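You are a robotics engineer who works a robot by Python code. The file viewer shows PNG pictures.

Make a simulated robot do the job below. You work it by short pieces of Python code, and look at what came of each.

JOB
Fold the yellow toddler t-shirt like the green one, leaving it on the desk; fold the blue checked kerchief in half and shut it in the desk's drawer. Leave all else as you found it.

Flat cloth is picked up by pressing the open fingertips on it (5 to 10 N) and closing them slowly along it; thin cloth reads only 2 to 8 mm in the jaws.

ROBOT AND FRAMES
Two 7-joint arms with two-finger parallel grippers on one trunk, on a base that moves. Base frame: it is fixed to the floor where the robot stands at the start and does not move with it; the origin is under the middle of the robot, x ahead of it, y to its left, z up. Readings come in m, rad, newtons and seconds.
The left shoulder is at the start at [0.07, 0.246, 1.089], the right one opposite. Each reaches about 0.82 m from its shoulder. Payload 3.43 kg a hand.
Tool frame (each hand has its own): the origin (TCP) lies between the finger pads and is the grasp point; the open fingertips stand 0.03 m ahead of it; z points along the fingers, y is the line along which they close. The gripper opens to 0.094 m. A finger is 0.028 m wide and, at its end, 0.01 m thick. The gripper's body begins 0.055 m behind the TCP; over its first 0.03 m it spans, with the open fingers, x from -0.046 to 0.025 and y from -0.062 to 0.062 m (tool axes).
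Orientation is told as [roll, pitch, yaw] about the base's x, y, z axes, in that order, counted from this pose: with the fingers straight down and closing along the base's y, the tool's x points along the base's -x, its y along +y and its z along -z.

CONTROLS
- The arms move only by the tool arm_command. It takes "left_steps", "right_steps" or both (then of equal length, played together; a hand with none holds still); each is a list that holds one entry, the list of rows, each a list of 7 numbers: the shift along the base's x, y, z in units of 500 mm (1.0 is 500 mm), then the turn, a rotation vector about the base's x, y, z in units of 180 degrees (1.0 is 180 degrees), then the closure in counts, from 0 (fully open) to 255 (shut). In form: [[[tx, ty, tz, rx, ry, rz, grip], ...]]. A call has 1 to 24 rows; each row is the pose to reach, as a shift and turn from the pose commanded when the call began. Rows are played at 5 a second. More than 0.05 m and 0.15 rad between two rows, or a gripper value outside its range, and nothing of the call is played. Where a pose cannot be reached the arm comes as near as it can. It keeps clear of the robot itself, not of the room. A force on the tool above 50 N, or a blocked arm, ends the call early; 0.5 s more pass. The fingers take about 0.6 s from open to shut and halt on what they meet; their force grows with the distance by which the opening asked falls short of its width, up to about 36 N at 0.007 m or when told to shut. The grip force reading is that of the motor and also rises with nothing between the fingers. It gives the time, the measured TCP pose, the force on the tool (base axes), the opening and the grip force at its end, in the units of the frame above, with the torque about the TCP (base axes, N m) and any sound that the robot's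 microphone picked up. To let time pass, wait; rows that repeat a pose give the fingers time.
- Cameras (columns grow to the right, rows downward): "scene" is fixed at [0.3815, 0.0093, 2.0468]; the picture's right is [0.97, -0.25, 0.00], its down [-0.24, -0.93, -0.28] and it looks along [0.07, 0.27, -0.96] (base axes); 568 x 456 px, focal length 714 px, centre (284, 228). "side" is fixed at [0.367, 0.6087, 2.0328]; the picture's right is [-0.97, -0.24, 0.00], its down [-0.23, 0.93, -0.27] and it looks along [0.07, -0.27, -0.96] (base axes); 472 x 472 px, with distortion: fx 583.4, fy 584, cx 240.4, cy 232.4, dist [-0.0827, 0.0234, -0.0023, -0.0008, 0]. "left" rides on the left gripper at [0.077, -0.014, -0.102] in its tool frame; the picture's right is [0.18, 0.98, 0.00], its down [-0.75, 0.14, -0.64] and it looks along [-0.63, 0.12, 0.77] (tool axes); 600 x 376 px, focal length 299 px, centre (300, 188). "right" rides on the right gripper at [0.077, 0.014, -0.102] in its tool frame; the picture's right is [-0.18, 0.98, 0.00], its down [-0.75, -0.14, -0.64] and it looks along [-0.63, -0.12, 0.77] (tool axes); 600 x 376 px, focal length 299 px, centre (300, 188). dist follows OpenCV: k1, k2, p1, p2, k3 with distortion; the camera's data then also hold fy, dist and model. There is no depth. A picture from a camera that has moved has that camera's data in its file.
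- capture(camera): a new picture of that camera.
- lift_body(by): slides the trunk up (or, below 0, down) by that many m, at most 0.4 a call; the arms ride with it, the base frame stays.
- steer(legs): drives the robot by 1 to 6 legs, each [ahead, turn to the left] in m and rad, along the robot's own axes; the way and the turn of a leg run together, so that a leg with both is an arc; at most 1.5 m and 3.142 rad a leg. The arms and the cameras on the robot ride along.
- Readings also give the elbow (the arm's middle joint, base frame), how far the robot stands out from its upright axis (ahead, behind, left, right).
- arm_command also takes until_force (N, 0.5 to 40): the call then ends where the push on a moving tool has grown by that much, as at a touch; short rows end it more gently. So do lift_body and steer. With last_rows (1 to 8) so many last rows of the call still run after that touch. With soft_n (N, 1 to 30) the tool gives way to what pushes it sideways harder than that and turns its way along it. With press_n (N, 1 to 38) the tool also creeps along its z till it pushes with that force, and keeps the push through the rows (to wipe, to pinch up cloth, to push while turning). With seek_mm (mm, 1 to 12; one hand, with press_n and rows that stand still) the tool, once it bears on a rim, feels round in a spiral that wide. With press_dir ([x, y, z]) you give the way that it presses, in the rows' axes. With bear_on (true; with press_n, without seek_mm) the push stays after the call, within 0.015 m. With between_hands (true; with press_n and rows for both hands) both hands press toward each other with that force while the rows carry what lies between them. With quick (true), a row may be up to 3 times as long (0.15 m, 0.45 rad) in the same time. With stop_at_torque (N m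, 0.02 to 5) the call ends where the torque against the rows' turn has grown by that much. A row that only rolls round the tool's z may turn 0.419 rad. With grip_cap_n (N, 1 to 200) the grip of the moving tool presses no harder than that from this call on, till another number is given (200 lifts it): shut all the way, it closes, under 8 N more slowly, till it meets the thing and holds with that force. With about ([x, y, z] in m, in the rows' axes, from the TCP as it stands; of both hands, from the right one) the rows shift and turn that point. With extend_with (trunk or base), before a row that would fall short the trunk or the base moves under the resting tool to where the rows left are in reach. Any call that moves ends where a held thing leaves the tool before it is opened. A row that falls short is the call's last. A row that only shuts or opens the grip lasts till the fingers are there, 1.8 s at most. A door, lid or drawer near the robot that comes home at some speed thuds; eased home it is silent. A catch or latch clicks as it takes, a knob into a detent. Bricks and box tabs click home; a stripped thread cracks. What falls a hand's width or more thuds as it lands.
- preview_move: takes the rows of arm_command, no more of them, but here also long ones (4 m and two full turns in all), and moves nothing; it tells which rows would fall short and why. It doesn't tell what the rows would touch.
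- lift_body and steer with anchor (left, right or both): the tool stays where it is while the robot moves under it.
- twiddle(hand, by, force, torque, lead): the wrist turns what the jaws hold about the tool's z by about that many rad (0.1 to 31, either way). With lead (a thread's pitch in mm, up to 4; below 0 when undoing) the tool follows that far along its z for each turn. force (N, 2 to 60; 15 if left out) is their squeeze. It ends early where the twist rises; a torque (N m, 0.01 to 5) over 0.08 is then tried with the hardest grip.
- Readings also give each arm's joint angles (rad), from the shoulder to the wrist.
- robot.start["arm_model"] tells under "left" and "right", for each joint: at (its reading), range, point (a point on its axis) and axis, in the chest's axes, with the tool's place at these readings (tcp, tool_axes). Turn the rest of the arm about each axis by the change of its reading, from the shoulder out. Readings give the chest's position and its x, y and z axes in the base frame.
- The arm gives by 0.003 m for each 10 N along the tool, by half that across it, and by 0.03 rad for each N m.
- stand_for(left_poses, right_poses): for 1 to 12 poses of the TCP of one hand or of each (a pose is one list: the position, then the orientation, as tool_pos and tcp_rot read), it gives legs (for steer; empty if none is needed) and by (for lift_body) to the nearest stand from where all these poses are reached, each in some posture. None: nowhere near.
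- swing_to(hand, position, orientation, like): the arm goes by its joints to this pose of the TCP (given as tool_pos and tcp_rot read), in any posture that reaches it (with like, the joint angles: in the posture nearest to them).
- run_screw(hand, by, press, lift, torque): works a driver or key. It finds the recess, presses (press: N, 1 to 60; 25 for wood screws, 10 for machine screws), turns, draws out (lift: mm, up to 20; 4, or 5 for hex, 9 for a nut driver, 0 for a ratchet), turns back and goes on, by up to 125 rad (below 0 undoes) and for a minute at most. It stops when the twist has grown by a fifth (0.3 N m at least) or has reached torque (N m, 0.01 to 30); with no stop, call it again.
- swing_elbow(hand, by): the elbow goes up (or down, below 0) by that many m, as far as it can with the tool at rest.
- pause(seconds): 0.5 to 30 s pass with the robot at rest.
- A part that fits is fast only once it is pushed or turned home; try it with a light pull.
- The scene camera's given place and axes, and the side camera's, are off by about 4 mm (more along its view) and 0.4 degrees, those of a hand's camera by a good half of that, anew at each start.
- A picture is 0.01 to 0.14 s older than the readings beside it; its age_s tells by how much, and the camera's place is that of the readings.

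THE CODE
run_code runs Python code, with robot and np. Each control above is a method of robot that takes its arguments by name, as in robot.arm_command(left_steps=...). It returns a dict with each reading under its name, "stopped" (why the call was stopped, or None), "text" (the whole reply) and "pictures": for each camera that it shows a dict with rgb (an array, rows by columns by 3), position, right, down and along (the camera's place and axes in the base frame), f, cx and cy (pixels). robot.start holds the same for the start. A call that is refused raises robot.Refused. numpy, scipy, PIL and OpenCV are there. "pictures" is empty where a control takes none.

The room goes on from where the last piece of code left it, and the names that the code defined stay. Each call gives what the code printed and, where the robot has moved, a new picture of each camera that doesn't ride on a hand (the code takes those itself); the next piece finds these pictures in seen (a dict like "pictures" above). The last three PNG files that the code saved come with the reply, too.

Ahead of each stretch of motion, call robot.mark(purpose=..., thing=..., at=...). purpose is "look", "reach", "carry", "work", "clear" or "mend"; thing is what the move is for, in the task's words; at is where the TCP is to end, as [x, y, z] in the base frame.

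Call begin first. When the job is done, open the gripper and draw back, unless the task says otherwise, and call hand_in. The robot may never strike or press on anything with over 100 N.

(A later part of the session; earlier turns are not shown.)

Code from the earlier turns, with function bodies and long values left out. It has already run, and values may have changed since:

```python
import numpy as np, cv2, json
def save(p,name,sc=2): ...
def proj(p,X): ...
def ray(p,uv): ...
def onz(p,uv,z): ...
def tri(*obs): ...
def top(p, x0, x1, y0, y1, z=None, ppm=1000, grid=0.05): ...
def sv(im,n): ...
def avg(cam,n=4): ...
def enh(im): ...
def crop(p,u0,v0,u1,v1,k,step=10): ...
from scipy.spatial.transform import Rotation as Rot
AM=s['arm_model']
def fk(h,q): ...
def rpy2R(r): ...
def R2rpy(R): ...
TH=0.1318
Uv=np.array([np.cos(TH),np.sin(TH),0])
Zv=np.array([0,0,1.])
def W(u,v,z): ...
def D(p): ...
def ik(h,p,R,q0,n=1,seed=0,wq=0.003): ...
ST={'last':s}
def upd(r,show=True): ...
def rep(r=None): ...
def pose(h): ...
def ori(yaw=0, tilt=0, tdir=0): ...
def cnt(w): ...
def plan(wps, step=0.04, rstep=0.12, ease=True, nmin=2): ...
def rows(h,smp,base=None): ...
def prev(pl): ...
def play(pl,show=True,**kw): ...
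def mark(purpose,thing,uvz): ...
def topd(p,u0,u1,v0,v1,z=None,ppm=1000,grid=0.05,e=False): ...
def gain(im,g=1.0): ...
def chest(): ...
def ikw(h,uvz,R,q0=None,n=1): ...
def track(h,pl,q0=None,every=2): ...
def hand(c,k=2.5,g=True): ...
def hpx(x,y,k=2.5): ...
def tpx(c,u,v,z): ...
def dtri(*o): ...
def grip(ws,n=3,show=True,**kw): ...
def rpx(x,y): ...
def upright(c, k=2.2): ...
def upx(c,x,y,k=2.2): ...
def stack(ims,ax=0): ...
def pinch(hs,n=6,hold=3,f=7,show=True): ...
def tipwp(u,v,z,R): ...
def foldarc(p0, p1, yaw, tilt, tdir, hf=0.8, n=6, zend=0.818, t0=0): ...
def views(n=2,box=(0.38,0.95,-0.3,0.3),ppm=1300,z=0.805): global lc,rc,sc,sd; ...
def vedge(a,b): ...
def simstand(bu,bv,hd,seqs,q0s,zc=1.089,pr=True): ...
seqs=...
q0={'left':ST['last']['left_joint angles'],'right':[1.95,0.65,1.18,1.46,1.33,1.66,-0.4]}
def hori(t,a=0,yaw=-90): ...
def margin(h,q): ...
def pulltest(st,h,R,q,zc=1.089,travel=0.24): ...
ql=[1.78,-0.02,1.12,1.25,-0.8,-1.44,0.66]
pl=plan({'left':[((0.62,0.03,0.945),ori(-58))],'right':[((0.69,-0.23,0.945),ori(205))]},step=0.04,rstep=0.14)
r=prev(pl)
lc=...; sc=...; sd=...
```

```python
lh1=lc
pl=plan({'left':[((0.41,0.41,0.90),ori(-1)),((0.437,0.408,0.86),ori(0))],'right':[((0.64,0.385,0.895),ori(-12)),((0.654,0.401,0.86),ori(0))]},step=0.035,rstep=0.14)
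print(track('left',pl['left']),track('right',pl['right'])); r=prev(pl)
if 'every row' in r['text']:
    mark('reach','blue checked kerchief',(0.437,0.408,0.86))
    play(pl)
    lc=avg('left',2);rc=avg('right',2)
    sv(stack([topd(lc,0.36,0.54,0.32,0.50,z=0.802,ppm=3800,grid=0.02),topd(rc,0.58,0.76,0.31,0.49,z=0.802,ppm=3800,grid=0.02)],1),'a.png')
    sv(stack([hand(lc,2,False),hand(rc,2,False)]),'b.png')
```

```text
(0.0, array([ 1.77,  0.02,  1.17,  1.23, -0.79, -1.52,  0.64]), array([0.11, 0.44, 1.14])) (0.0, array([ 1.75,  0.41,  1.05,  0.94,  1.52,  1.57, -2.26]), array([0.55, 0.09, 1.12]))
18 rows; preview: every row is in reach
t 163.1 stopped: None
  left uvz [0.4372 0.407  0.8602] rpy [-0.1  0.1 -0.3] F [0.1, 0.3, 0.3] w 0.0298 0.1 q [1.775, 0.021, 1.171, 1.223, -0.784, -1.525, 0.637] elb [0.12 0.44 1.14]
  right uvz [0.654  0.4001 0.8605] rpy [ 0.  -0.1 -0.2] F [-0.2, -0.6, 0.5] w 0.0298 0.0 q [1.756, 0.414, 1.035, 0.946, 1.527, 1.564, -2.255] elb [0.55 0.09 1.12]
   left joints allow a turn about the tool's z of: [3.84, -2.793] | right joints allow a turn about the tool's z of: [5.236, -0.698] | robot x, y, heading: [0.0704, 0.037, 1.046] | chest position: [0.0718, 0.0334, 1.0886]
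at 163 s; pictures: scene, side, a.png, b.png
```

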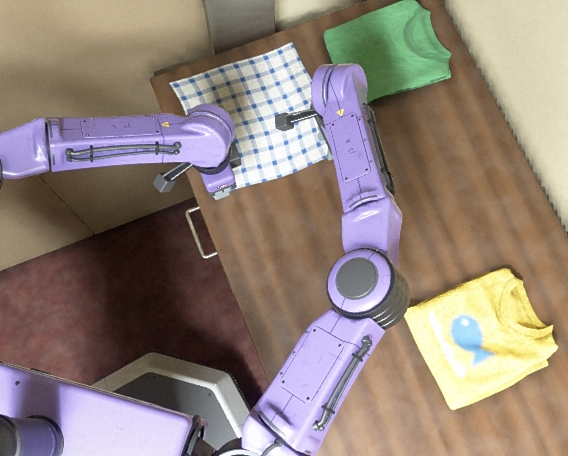

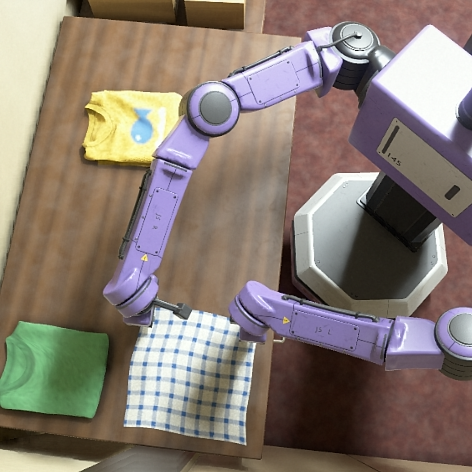

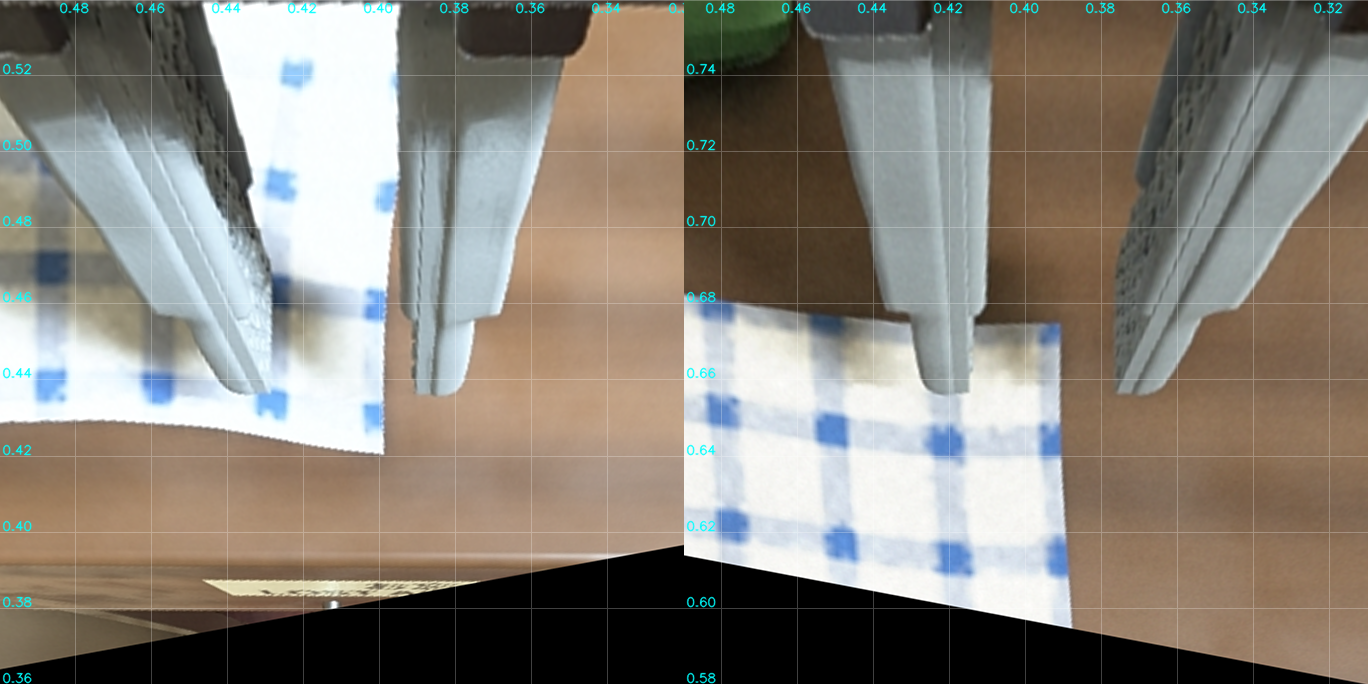

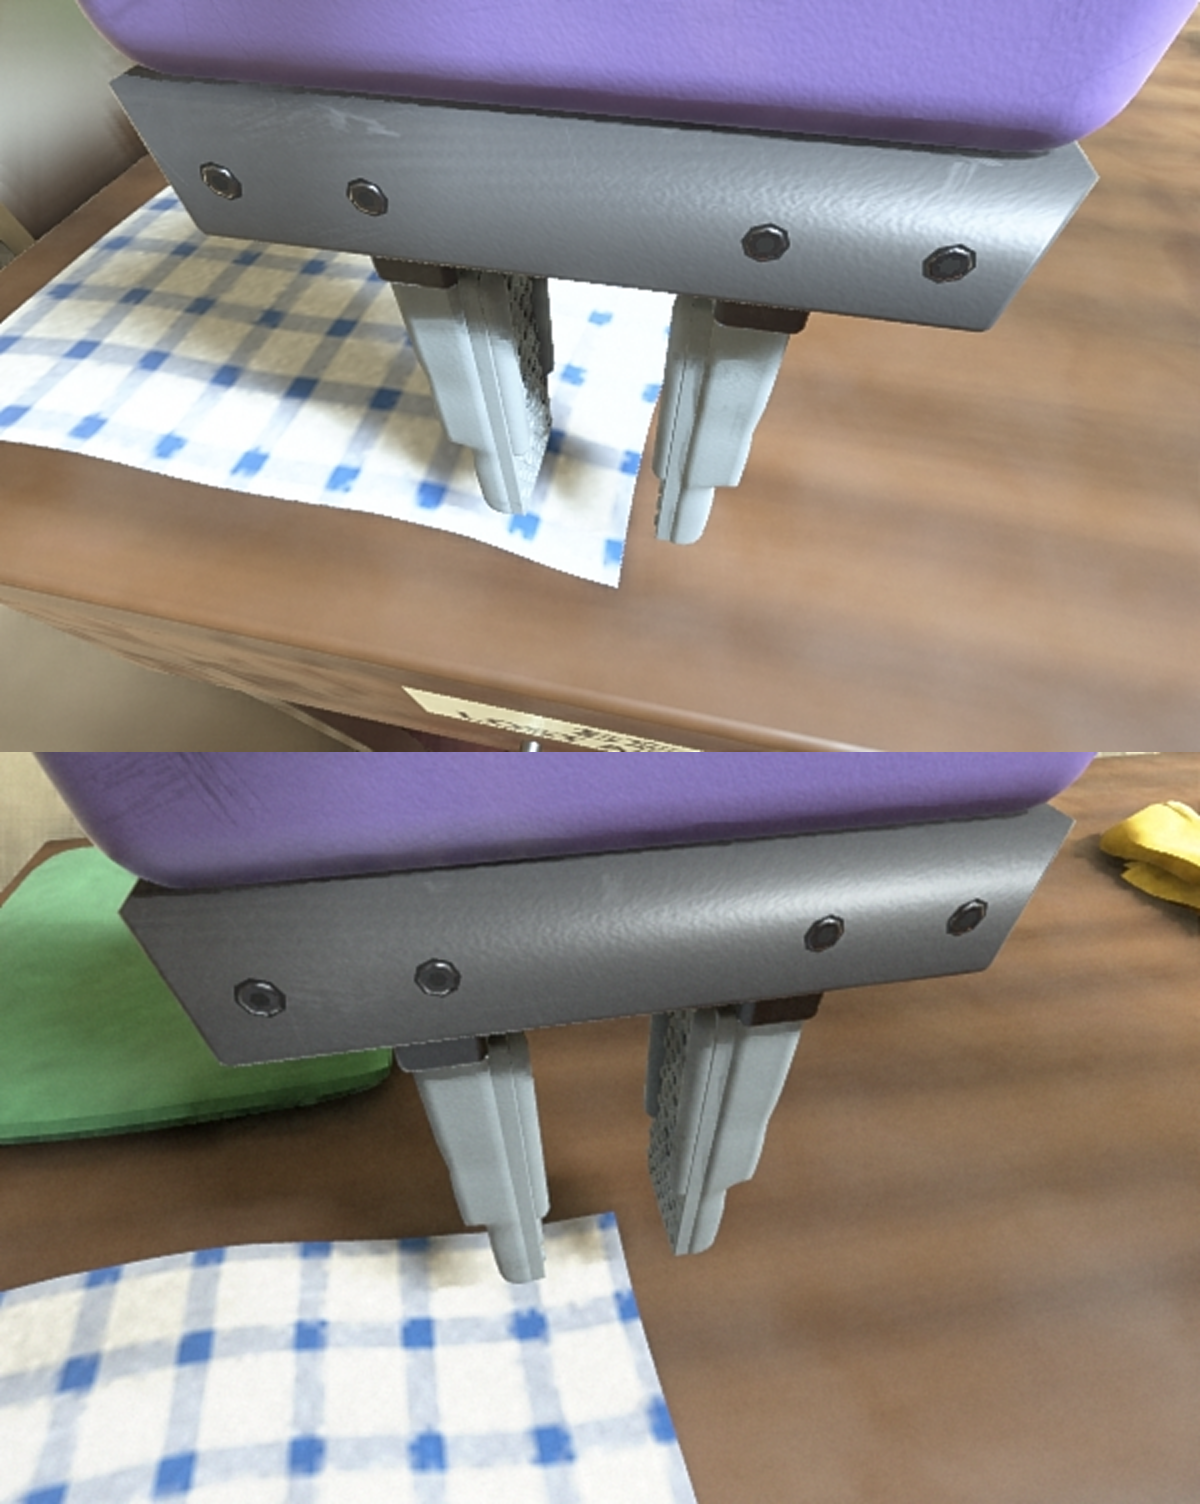

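```python
play(plan({'left':[((0.439,0.409,0.8345),ori(0))],'right':[((0.657,0.401,0.8345),ori(0))]},step=0.012),show=False)
mark('work','blue checked kerchief',(0.439,0.409,0.831))
pinch(['left','right'],hold=4,n=6)
def kviews(box=(0.36,0.76,0.15,0.70),ppm=1400,z=0.80,n=2):
    global lc,rc,sc,sd
    lc=avg('left',1);rc=avg('right',1);sc=avg('scene',n);sd=avg('side',n)
    sv(stack([hand(lc,2,False),hand(rc,2,False)]),'a.png')
    sv(stack([topd(c,*box,z=z,ppm=ppm) for c in (sc,sd)],1),'b.png')
kviews()
```

```text
t 171.4 stopped: None
  left uvz [0.4384 0.4096 0.8315] rpy [ 0.3 -0.2  0.2] F [0.9, 0.8, 7.8] w 0.0019 36.0 q [1.737, -0.002, 1.124, 1.196, -0.822, -1.454, 0.611] elb [0.12 0.44 1.12]
  right uvz [0.6564 0.4013 0.8315] rpy [0.2 0.  0.1] F [0.5, 0.9, 7.3] w 0.0019 4.9 q [1.689, 0.394, 1.044, 0.895, 1.532, 1.515, -2.264] elb [0.55 0.09 1.11]
   left joints allow a turn about the tool's z of: [3.84, -2.793] | right joints allow a turn about the tool's z of: [5.236, -0.698] | robot x, y, heading: [0.0704, 0.037, 1.046] | chest position: [0.0709, 0.0326, 1.0887]
at 171 s; pictures: scene, side, a.png, b.png
```

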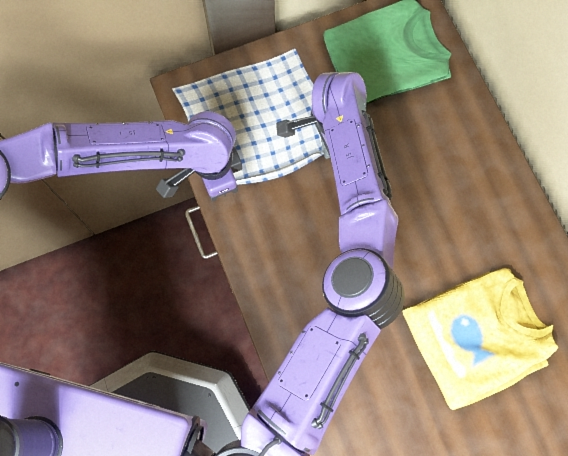

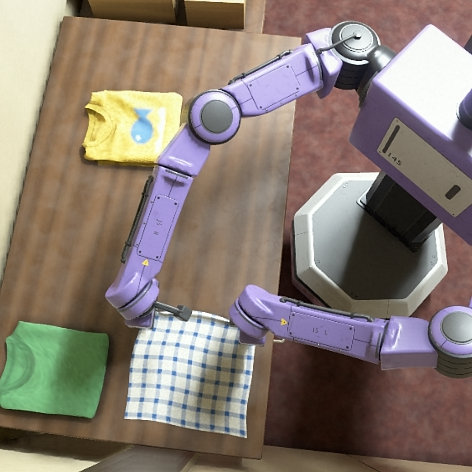

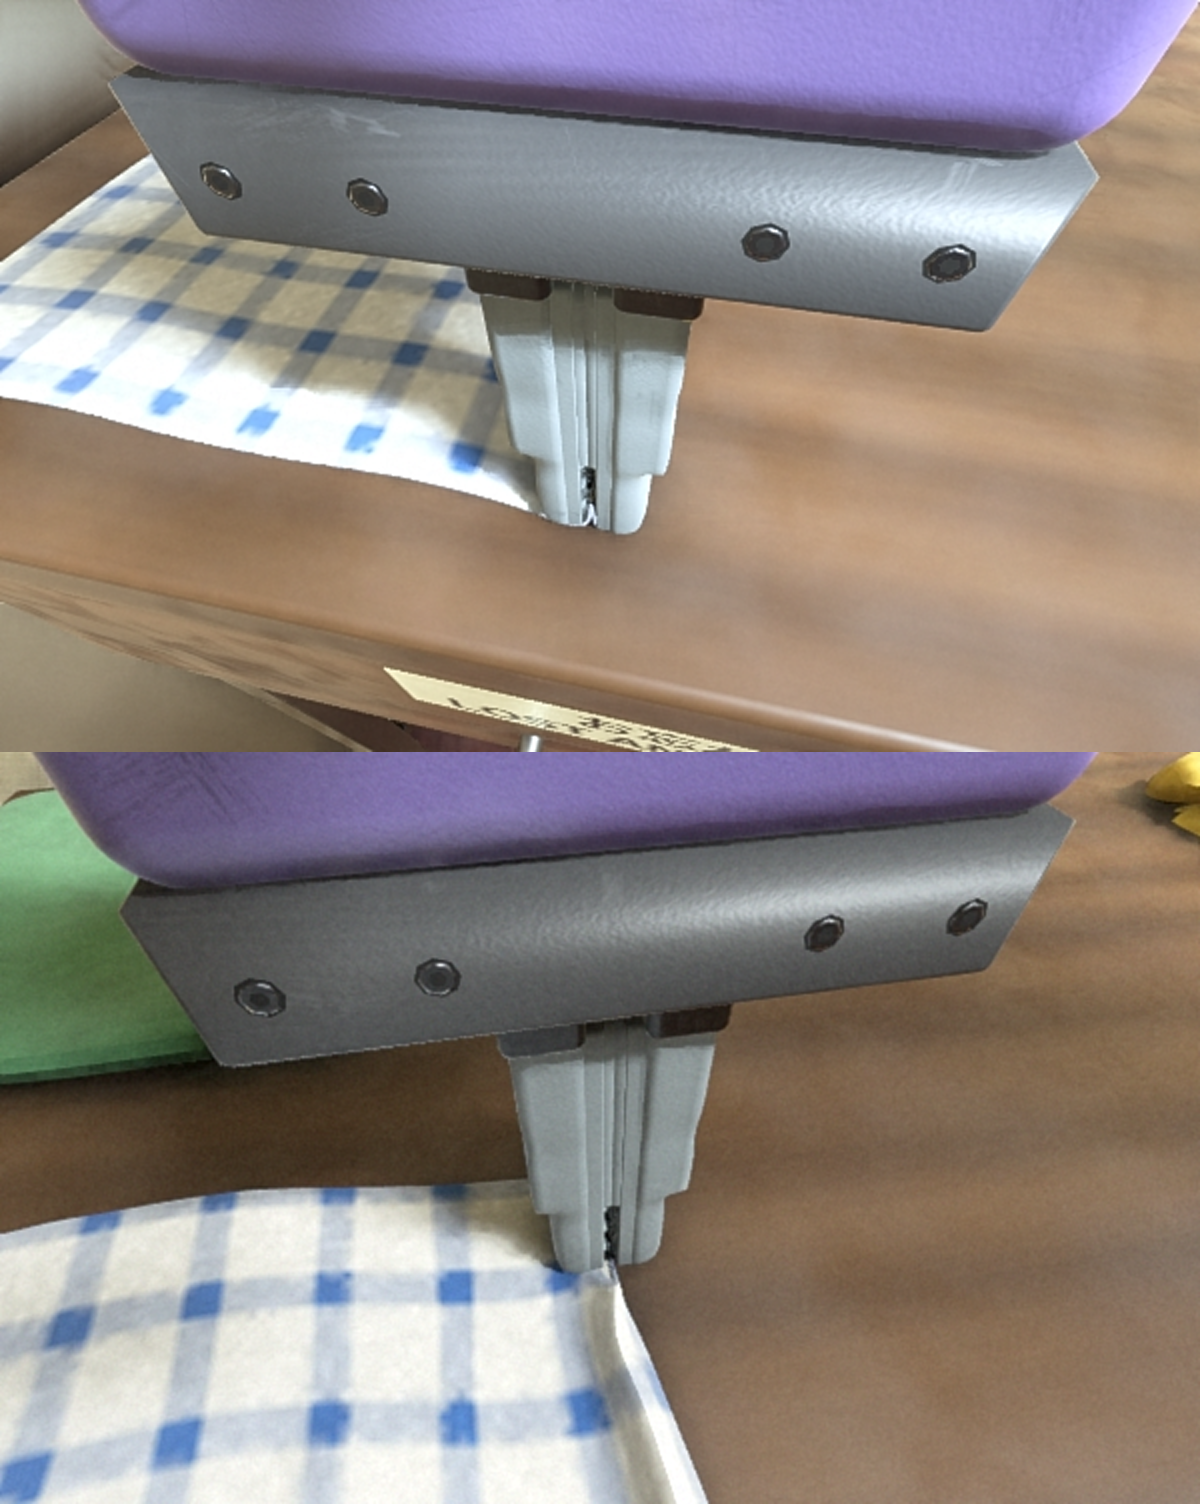

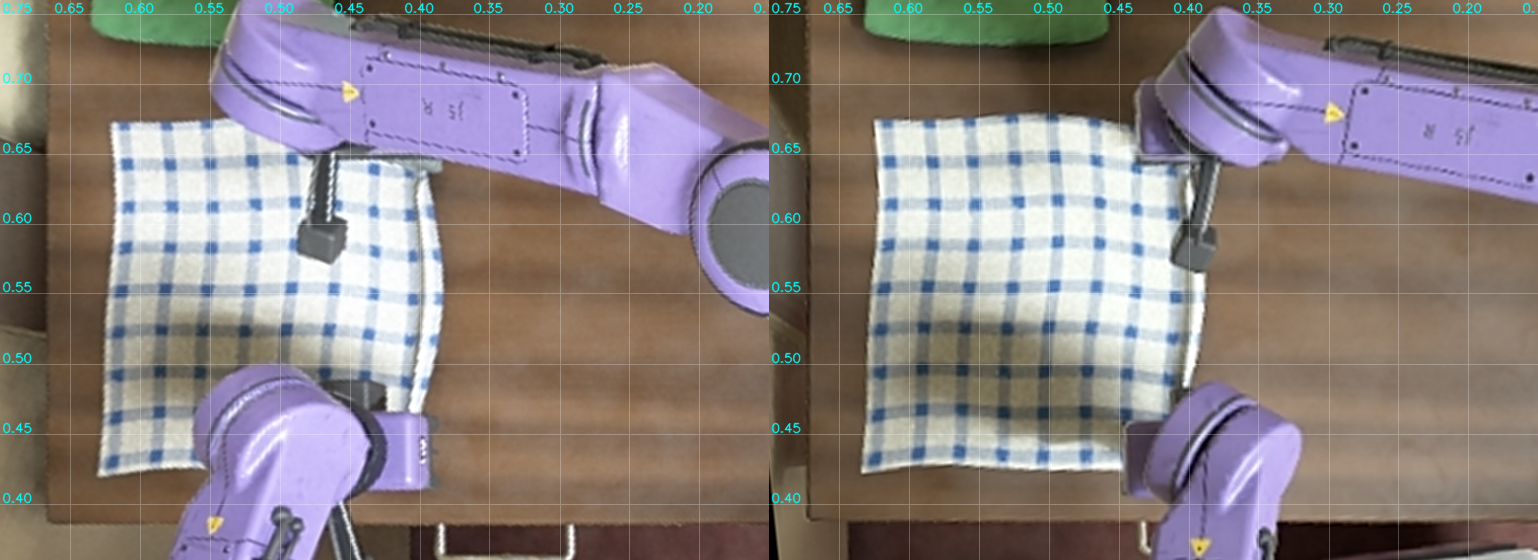

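```python
way=[(-0.03,0.825),(-0.12,0.862),(-0.195,0.878)]
pl=plan({h:[tipwp(u,v+dv,z,ori(0)) for dv,z in way] for h,u,v in (('left',0.439,0.4095),('right',0.657,0.4013))},step=0.02)
print(track('left',pl['left']),track('right',pl['right'])); r=prev(pl)
if 'every row' in r['text']:
    mark('work','blue checked kerchief',(0.439,0.2145,0.908))
    play(pl); kviews(box=(0.36,0.76,0.1,0.55),ppm=1700)
```

```text
(0.0, array([ 1.98, -0.25,  1.25,  1.4 , -0.65, -1.49,  1.02]), array([0.16, 0.37, 1.19])) (0.0, array([ 2.16,  1.11,  0.88,  1.77,  1.3 ,  1.65, -2.18]), array([ 0.59, -0.12,  1.16]))
13 rows; preview: every row is in reach
t 174.6 stopped: None
  left uvz [0.4389 0.2144 0.9048] rpy [-0.3  0.1  0.2] F [0.1, 0.2, 0.2] w 0.0019 36.0 q [1.983, -0.25, 1.239, 1.403, -0.648, -1.473, 1.016] elb [0.16 0.37 1.19]
  right uvz [0.6575 0.2063 0.9043] rpy [0.  0.1 0.2] F [-0.2, 0.5, 0.0] w 0.0018 4.6 q [2.171, 1.108, 0.857, 1.772, 1.306, 1.63, -2.175] elb [ 0.59 -0.12  1.16]
   left joints allow a turn about the tool's z of: [4.712, -1.047] | right joints allow a turn about the tool's z of: [5.236, -0.698] | robot x, y, heading: [0.0704, 0.037, 1.046] | chest position: [0.0721, 0.0338, 1.0886]
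at 175 s; pictures: scene, side, a.png, b.png
```

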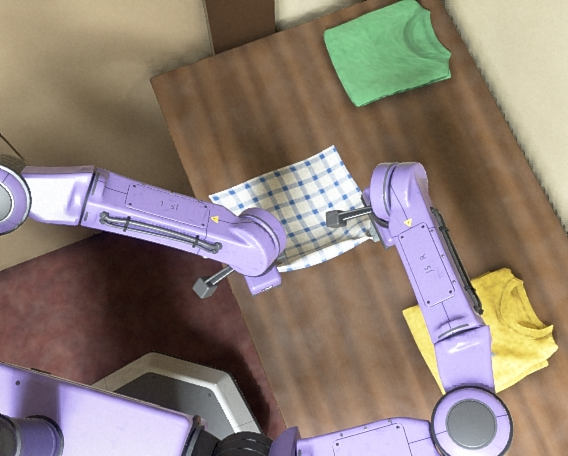

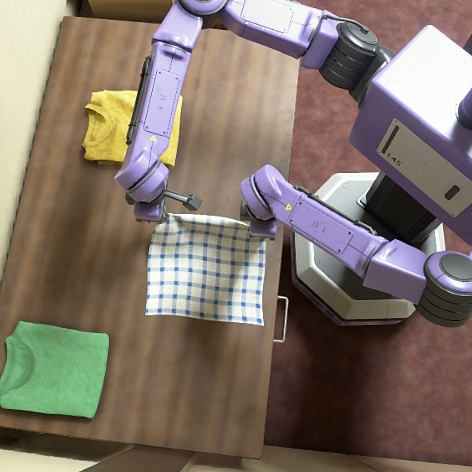

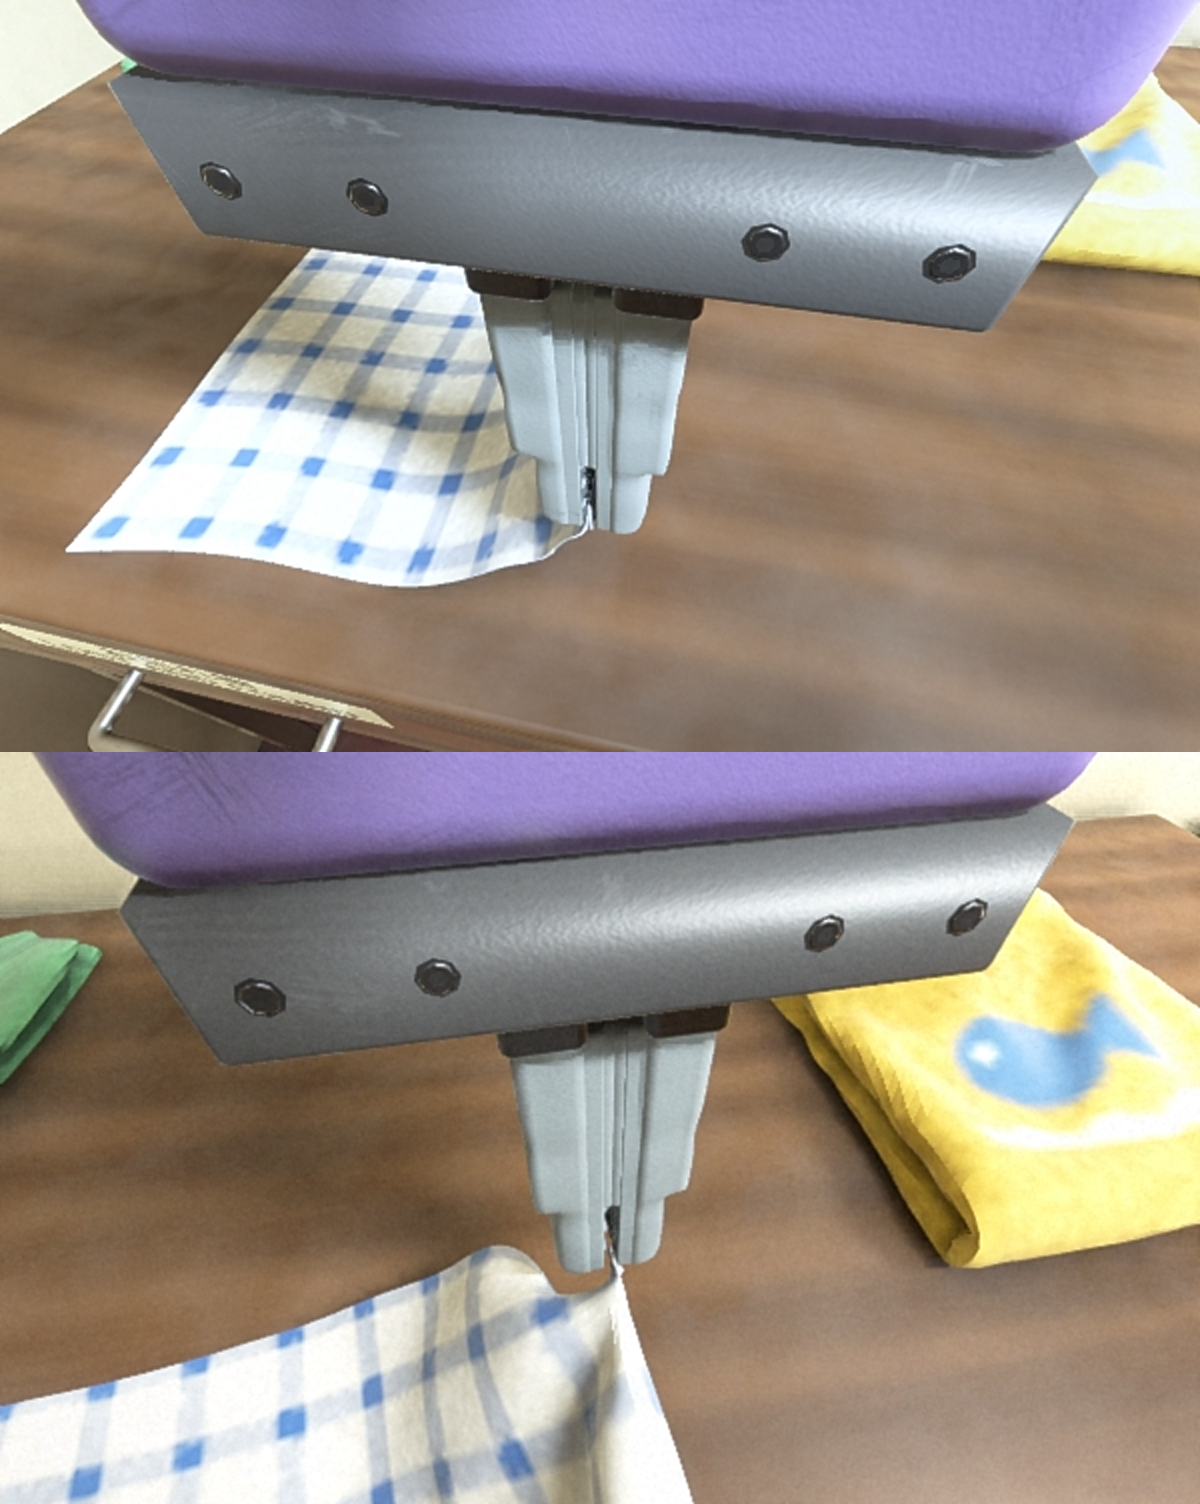

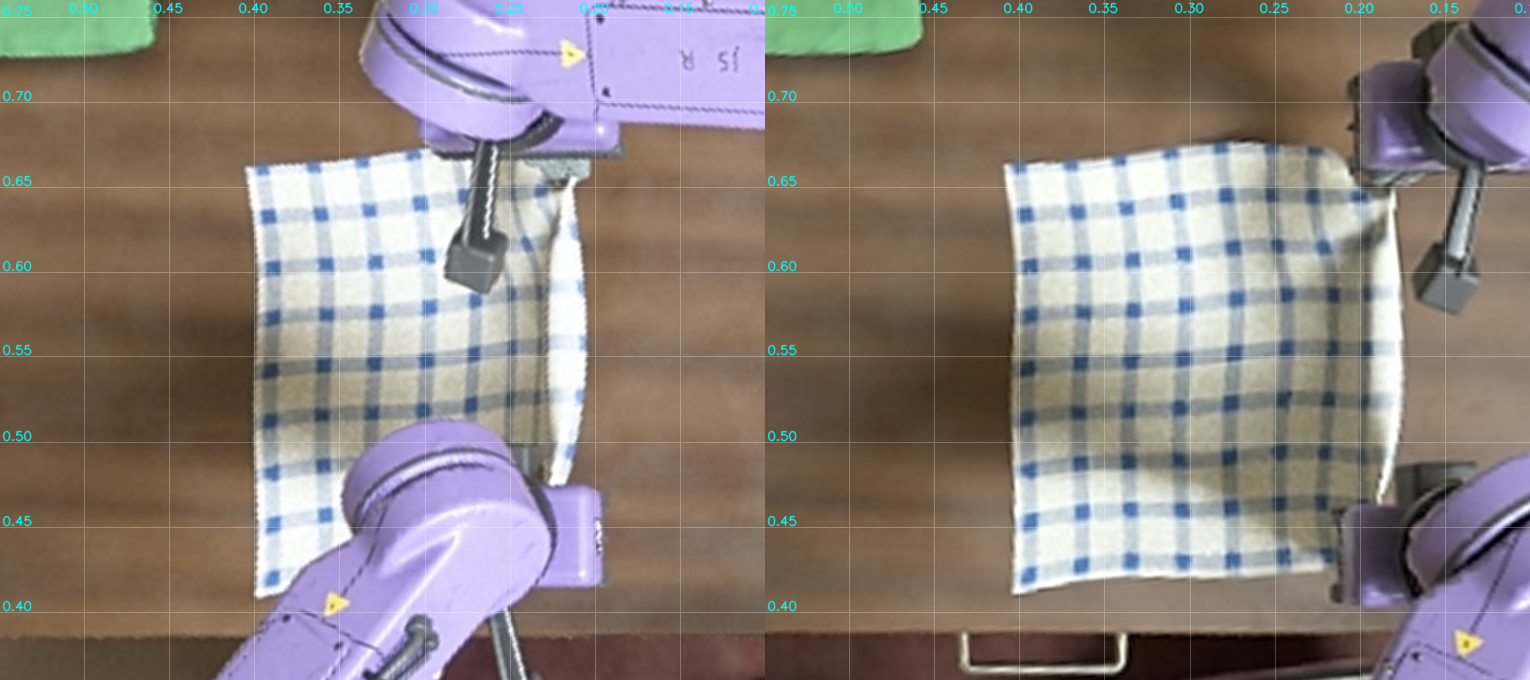

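```python
def kw(u0,v0,u1,v1):
    return [tipwp(u0+(u1-u0)*f,v0+(v1-v0)*f,z,ori(0,t,-90)) for f,z,t in ((0.3,0.897,3),(0.65,0.878,9),(0.92,0.835,14),(1,0.811,15))]
pl=plan({'left':kw(0.439,0.2144,0.429,0.379),'right':kw(0.6575,0.2063,0.649,0.384)},step=0.018)
print(track('left',pl['left']),track('right',pl['right'])); r=prev(pl)
if 'every row' in r['text']:
    mark('work','blue checked kerchief',(0.429,0.387,0.84))
    play(pl); kviews(box=(0.36,0.76,0.1,0.55),ppm=1700)
```

```text
(0.0, array([ 1.67,  0.08,  1.23,  1.2 , -0.64, -1.51,  0.52]), array([0.1 , 0.46, 1.11])) (0.0001, array([ 1.65,  0.17,  0.91,  0.57,  1.48,  1.89, -2.52]), array([0.51, 0.14, 1.09]))
15 rows; preview: every row is in reach
t 178.1 stopped: None
  left uvz [0.4291 0.3868 0.8399] rpy [-14.6   0.1  -0.3] F [1.0, -0.8, 0.5] w 0.0019 36.0 q [1.669, 0.079, 1.232, 1.196, -0.646, -1.515, 0.52] elb [0.1  0.46 1.11]
  right uvz [0.6487 0.3914 0.8402] rpy [-15.1  -0.1  -0.4] F [0.2, 0.5, 0.9] w 0.0018 5.3 q [1.658, 0.164, 0.892, 0.572, 1.496, 1.888, -2.519] elb [0.51 0.14 1.09]
   left joints allow a turn about the tool's z of: [3.84, -2.967] | right joints allow a turn about the tool's z of: [5.411, -0.349] | robot x, y, heading: [0.0704, 0.037, 1.046] | chest position: [0.072, 0.0335, 1.0874]
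at 178 s; pictures: scene, side, a.png, b.png
```

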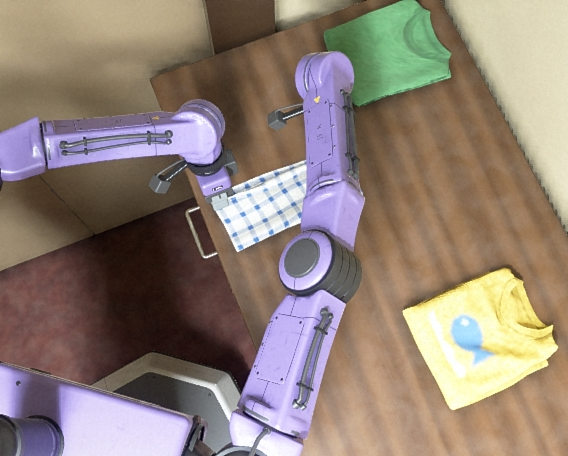

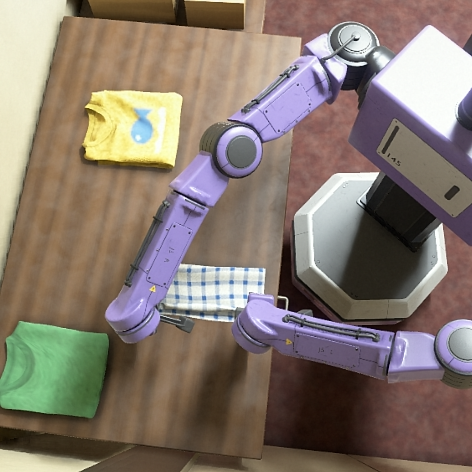

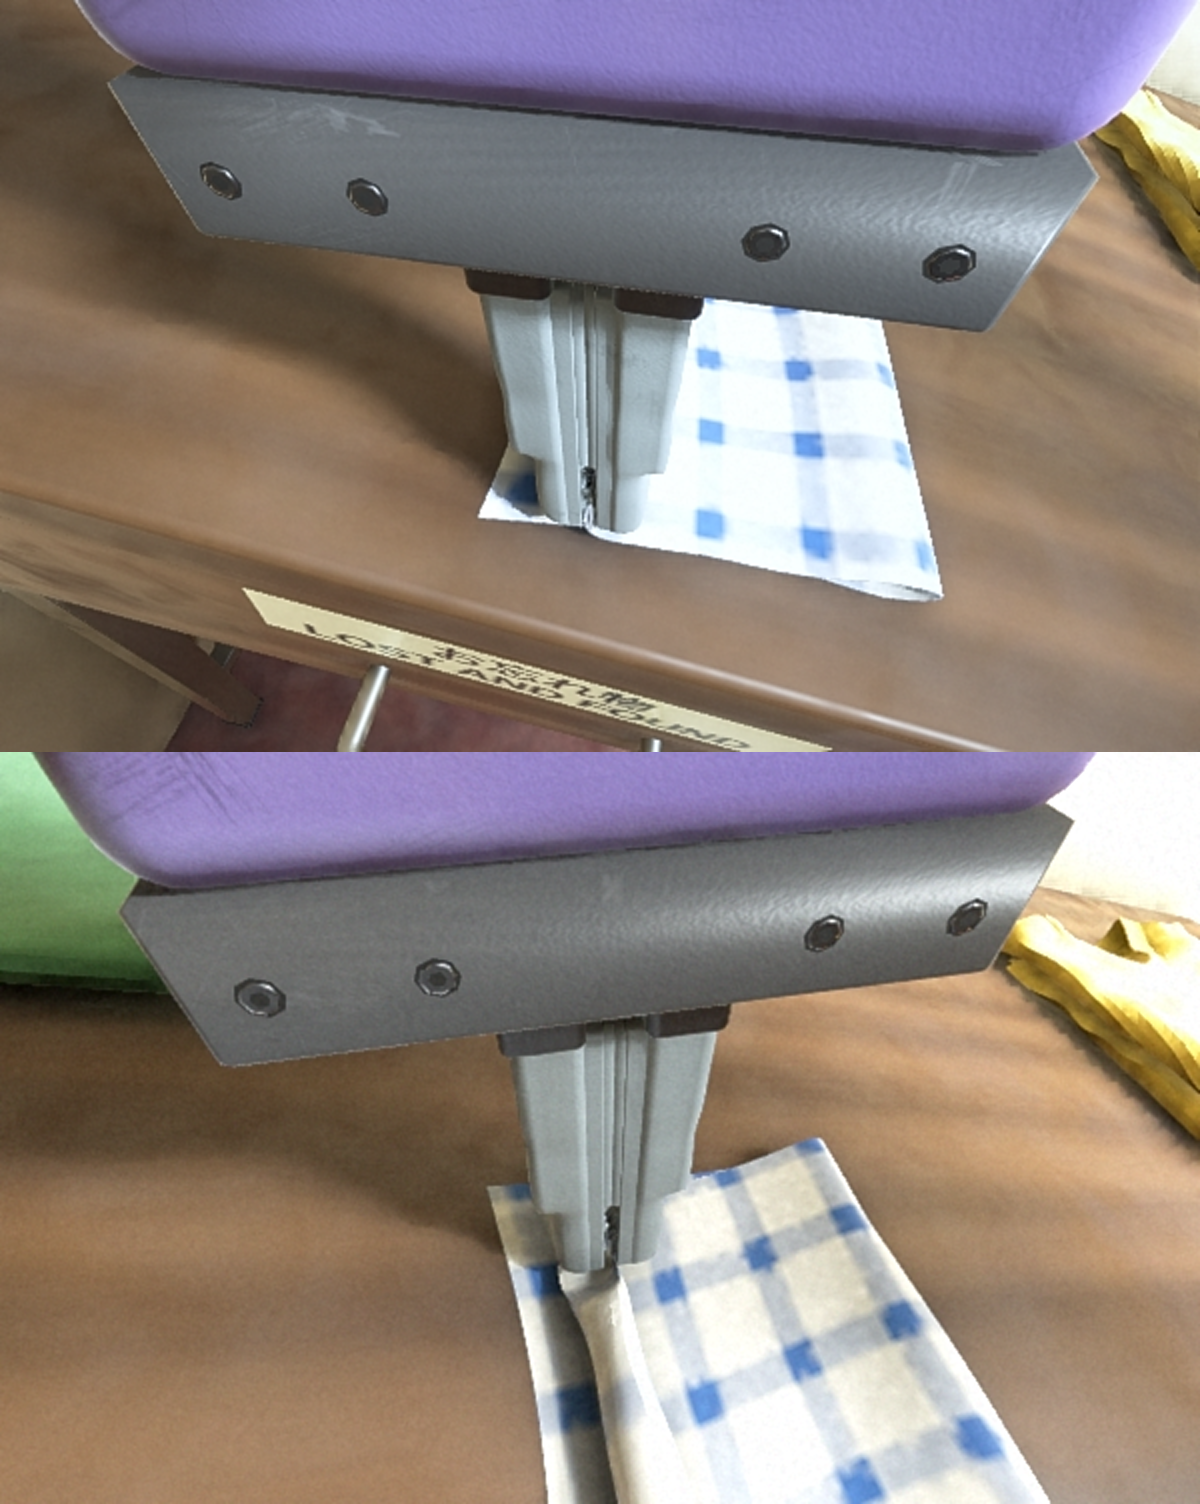

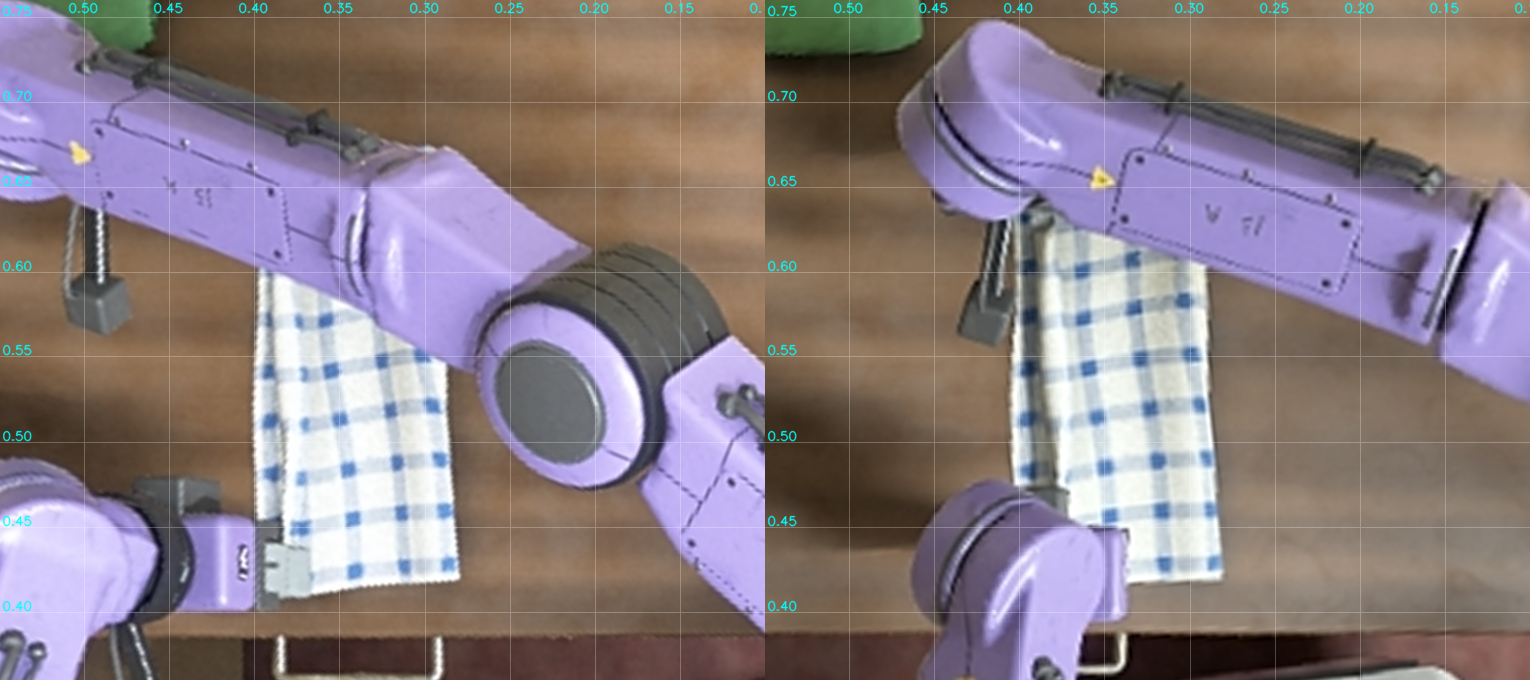

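```python
def kw2(u,v0,v1):
    return [tipwp(u,v,z,ori(0,t,-90)) for v,z,t in ((v0-0.018,0.85,14),(0.305,0.895,10),(0.275,0.895,8),(0.315,0.885,11),(v1-0.012,0.84,14),(v1,0.811,15))]
pl=plan({'left':kw2(0.43,0.379,0.375),'right':kw2(0.650,0.384,0.367)},step=0.02)
r=prev(pl)
if 'every row' in r['text']:
    mark('mend','blue checked kerchief',(0.43,0.383,0.84))
    play(pl); kviews(box=(0.36,0.76,0.1,0.55),ppm=1700)
```

```text
17 rows; preview: every row is in reach
t 182.2 stopped: None
  left uvz [0.43   0.3821 0.8397] rpy [-15.1  -0.1  -0. ] F [1.1, -0.3, 0.8] w 0.0019 35.8 q [1.667, 0.079, 1.234, 1.203, -0.646, -1.503, 0.525] elb [0.1  0.46 1.11]
  right uvz [0.6498 0.375  0.8401] rpy [-14.8  -0.2   0.1] F [0.5, 0.0, 1.0] w 0.0018 5.1 q [1.714, 0.267, 0.904, 0.764, 1.491, 1.824, -2.428] elb [0.53 0.12 1.11]
   left joints allow a turn about the tool's z of: [3.84, -2.967] | right joints allow a turn about the tool's z of: [5.411, -0.524] | robot x, y, heading: [0.0704, 0.037, 1.046] | chest position: [0.0718, 0.0335, 1.0878]
at 182 s; pictures: scene, side, a.png, b.png
```

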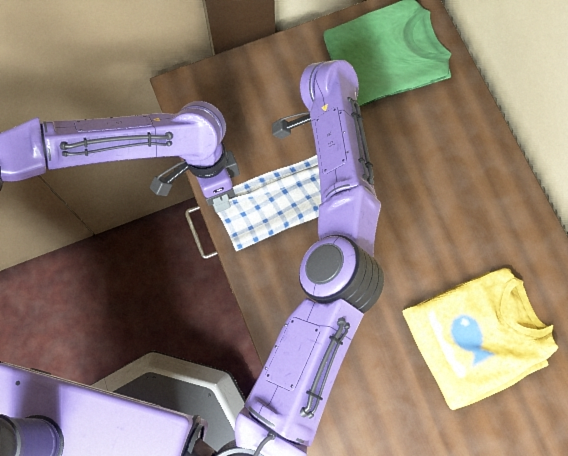

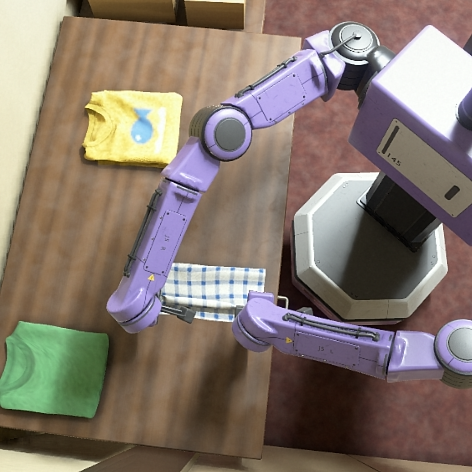

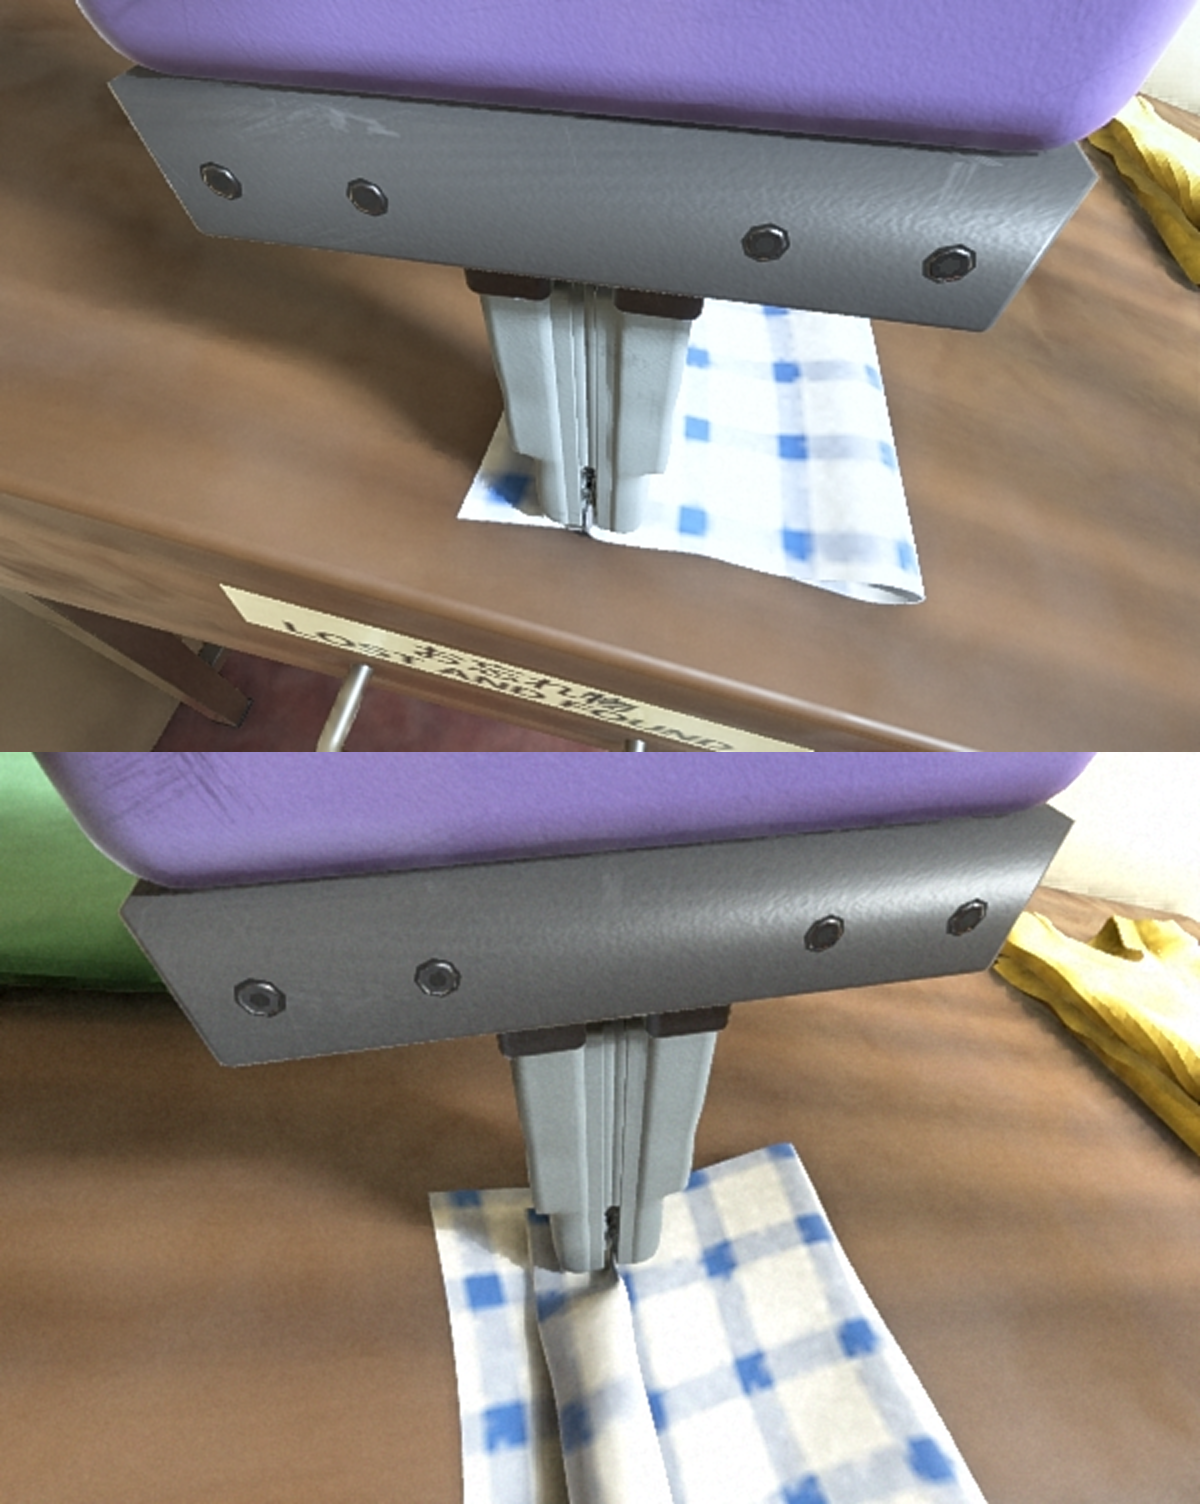

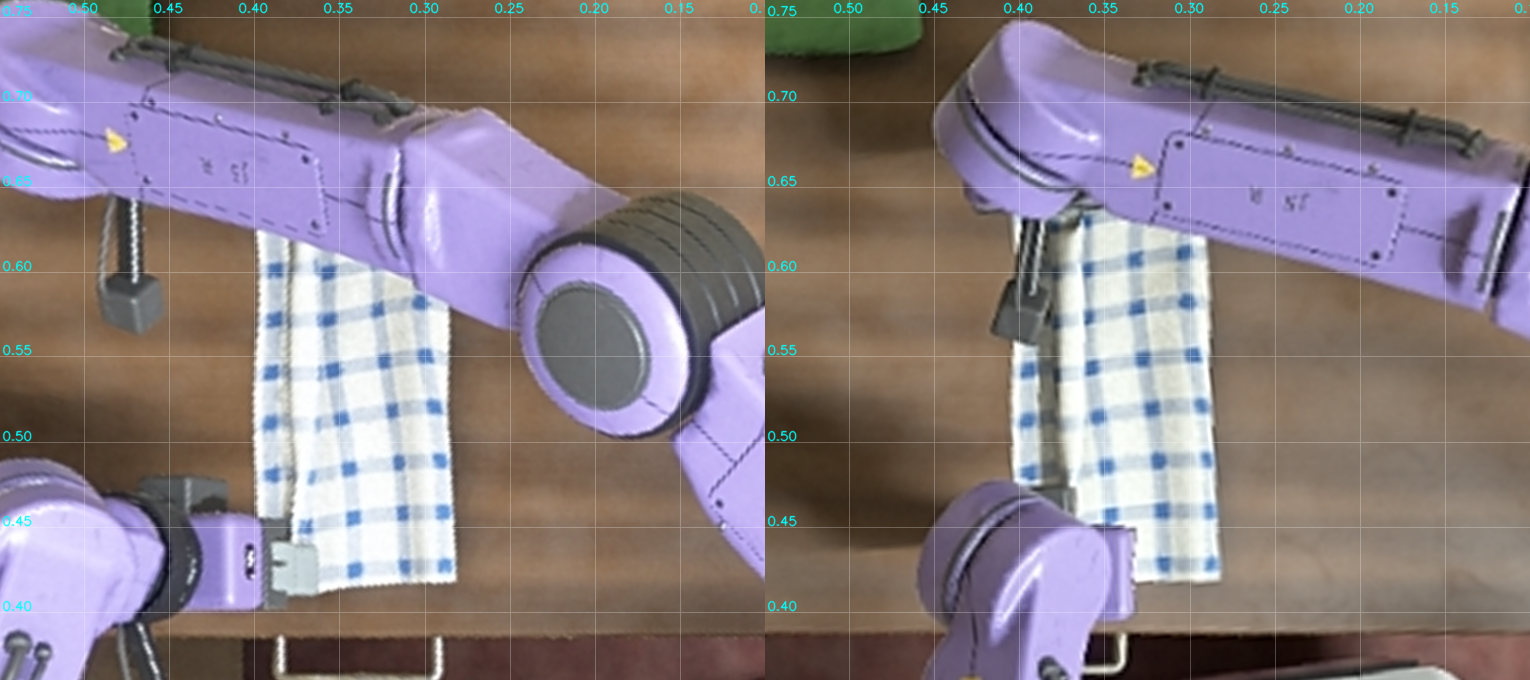

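```python
pl=plan({'left':[tipwp(0.43,0.378,0.816,ori(0,15,-90)),tipwp(0.43,0.379,0.811,ori(0,15,-90))],'right':[tipwp(0.650,0.385,0.820,ori(0,14,-90)),tipwp(0.650,0.398,0.812,ori(0,12,-90))]},step=0.008)
r=prev(pl)
if 'every row' in r['text']:
    mark('work','blue checked kerchief',(0.65,0.404,0.841))
    play(pl,show=False)
    c1=robot.capture(camera='right')['pictures']['right']
    mark('clear','blue checked kerchief',(0.32,0.42,0.90))
    grip({'left':0.014,'right':0.014},2,show=False)
    pl=plan({'left':[tipwp(0.43,0.392,0.822,ori(0,15,-90))+(0.018,),tipwp(0.425,0.405,0.855,ori(-3,15,-85))+(0.022,),((0.31,0.42,0.90),ori(-35,22,-55),0.022)],
      'right':[tipwp(0.65,0.411,0.823,ori(0,9,-90))+(0.018,),tipwp(0.65,0.415,0.86,ori(0,5,-90))+(0.024,),((0.66,0.33,0.93),ori(0),0.03)]},step=0.03)
    r=prev(pl)
    if 'every row' in r['text']:
        play(pl); kviews(box=(0.36,0.76,0.1,0.55),ppm=1700); sv(hand(c1,1.5,False),'c.png')
```

```text
5 rows; preview: every row is in reach
8 rows; preview: every row is in reach
t 187.3 stopped: None
  left uvz [0.3095 0.4198 0.8999] rpy [ -8.  -20.6 -33.3] F [1.5, -0.4, -0.7] w 0.0208 0.0 q [1.677, 0.712, 1.417, 1.848, -0.838, -1.41, -0.056] elb [-0.06  0.52  1.11]
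  right uvz [0.6598 0.3301 0.9301] rpy [0.1 0.1 0.2] F [-0.1, 0.0, 0.9] w 0.0306 0.0 q [2.0, 0.682, 0.988, 1.318, 1.478, 1.648, -2.229] elb [0.58 0.01 1.17]
   left joints allow a turn about the tool's z of: [3.491, -4.363] | right joints allow a turn about the tool's z of: [5.236, -0.698] | robot x, y, heading: [0.0704, 0.037, 1.046] | chest position: [0.0723, 0.034, 1.0882]
at 187 s; pictures: scene, side, a.png, b.png, c.png
```

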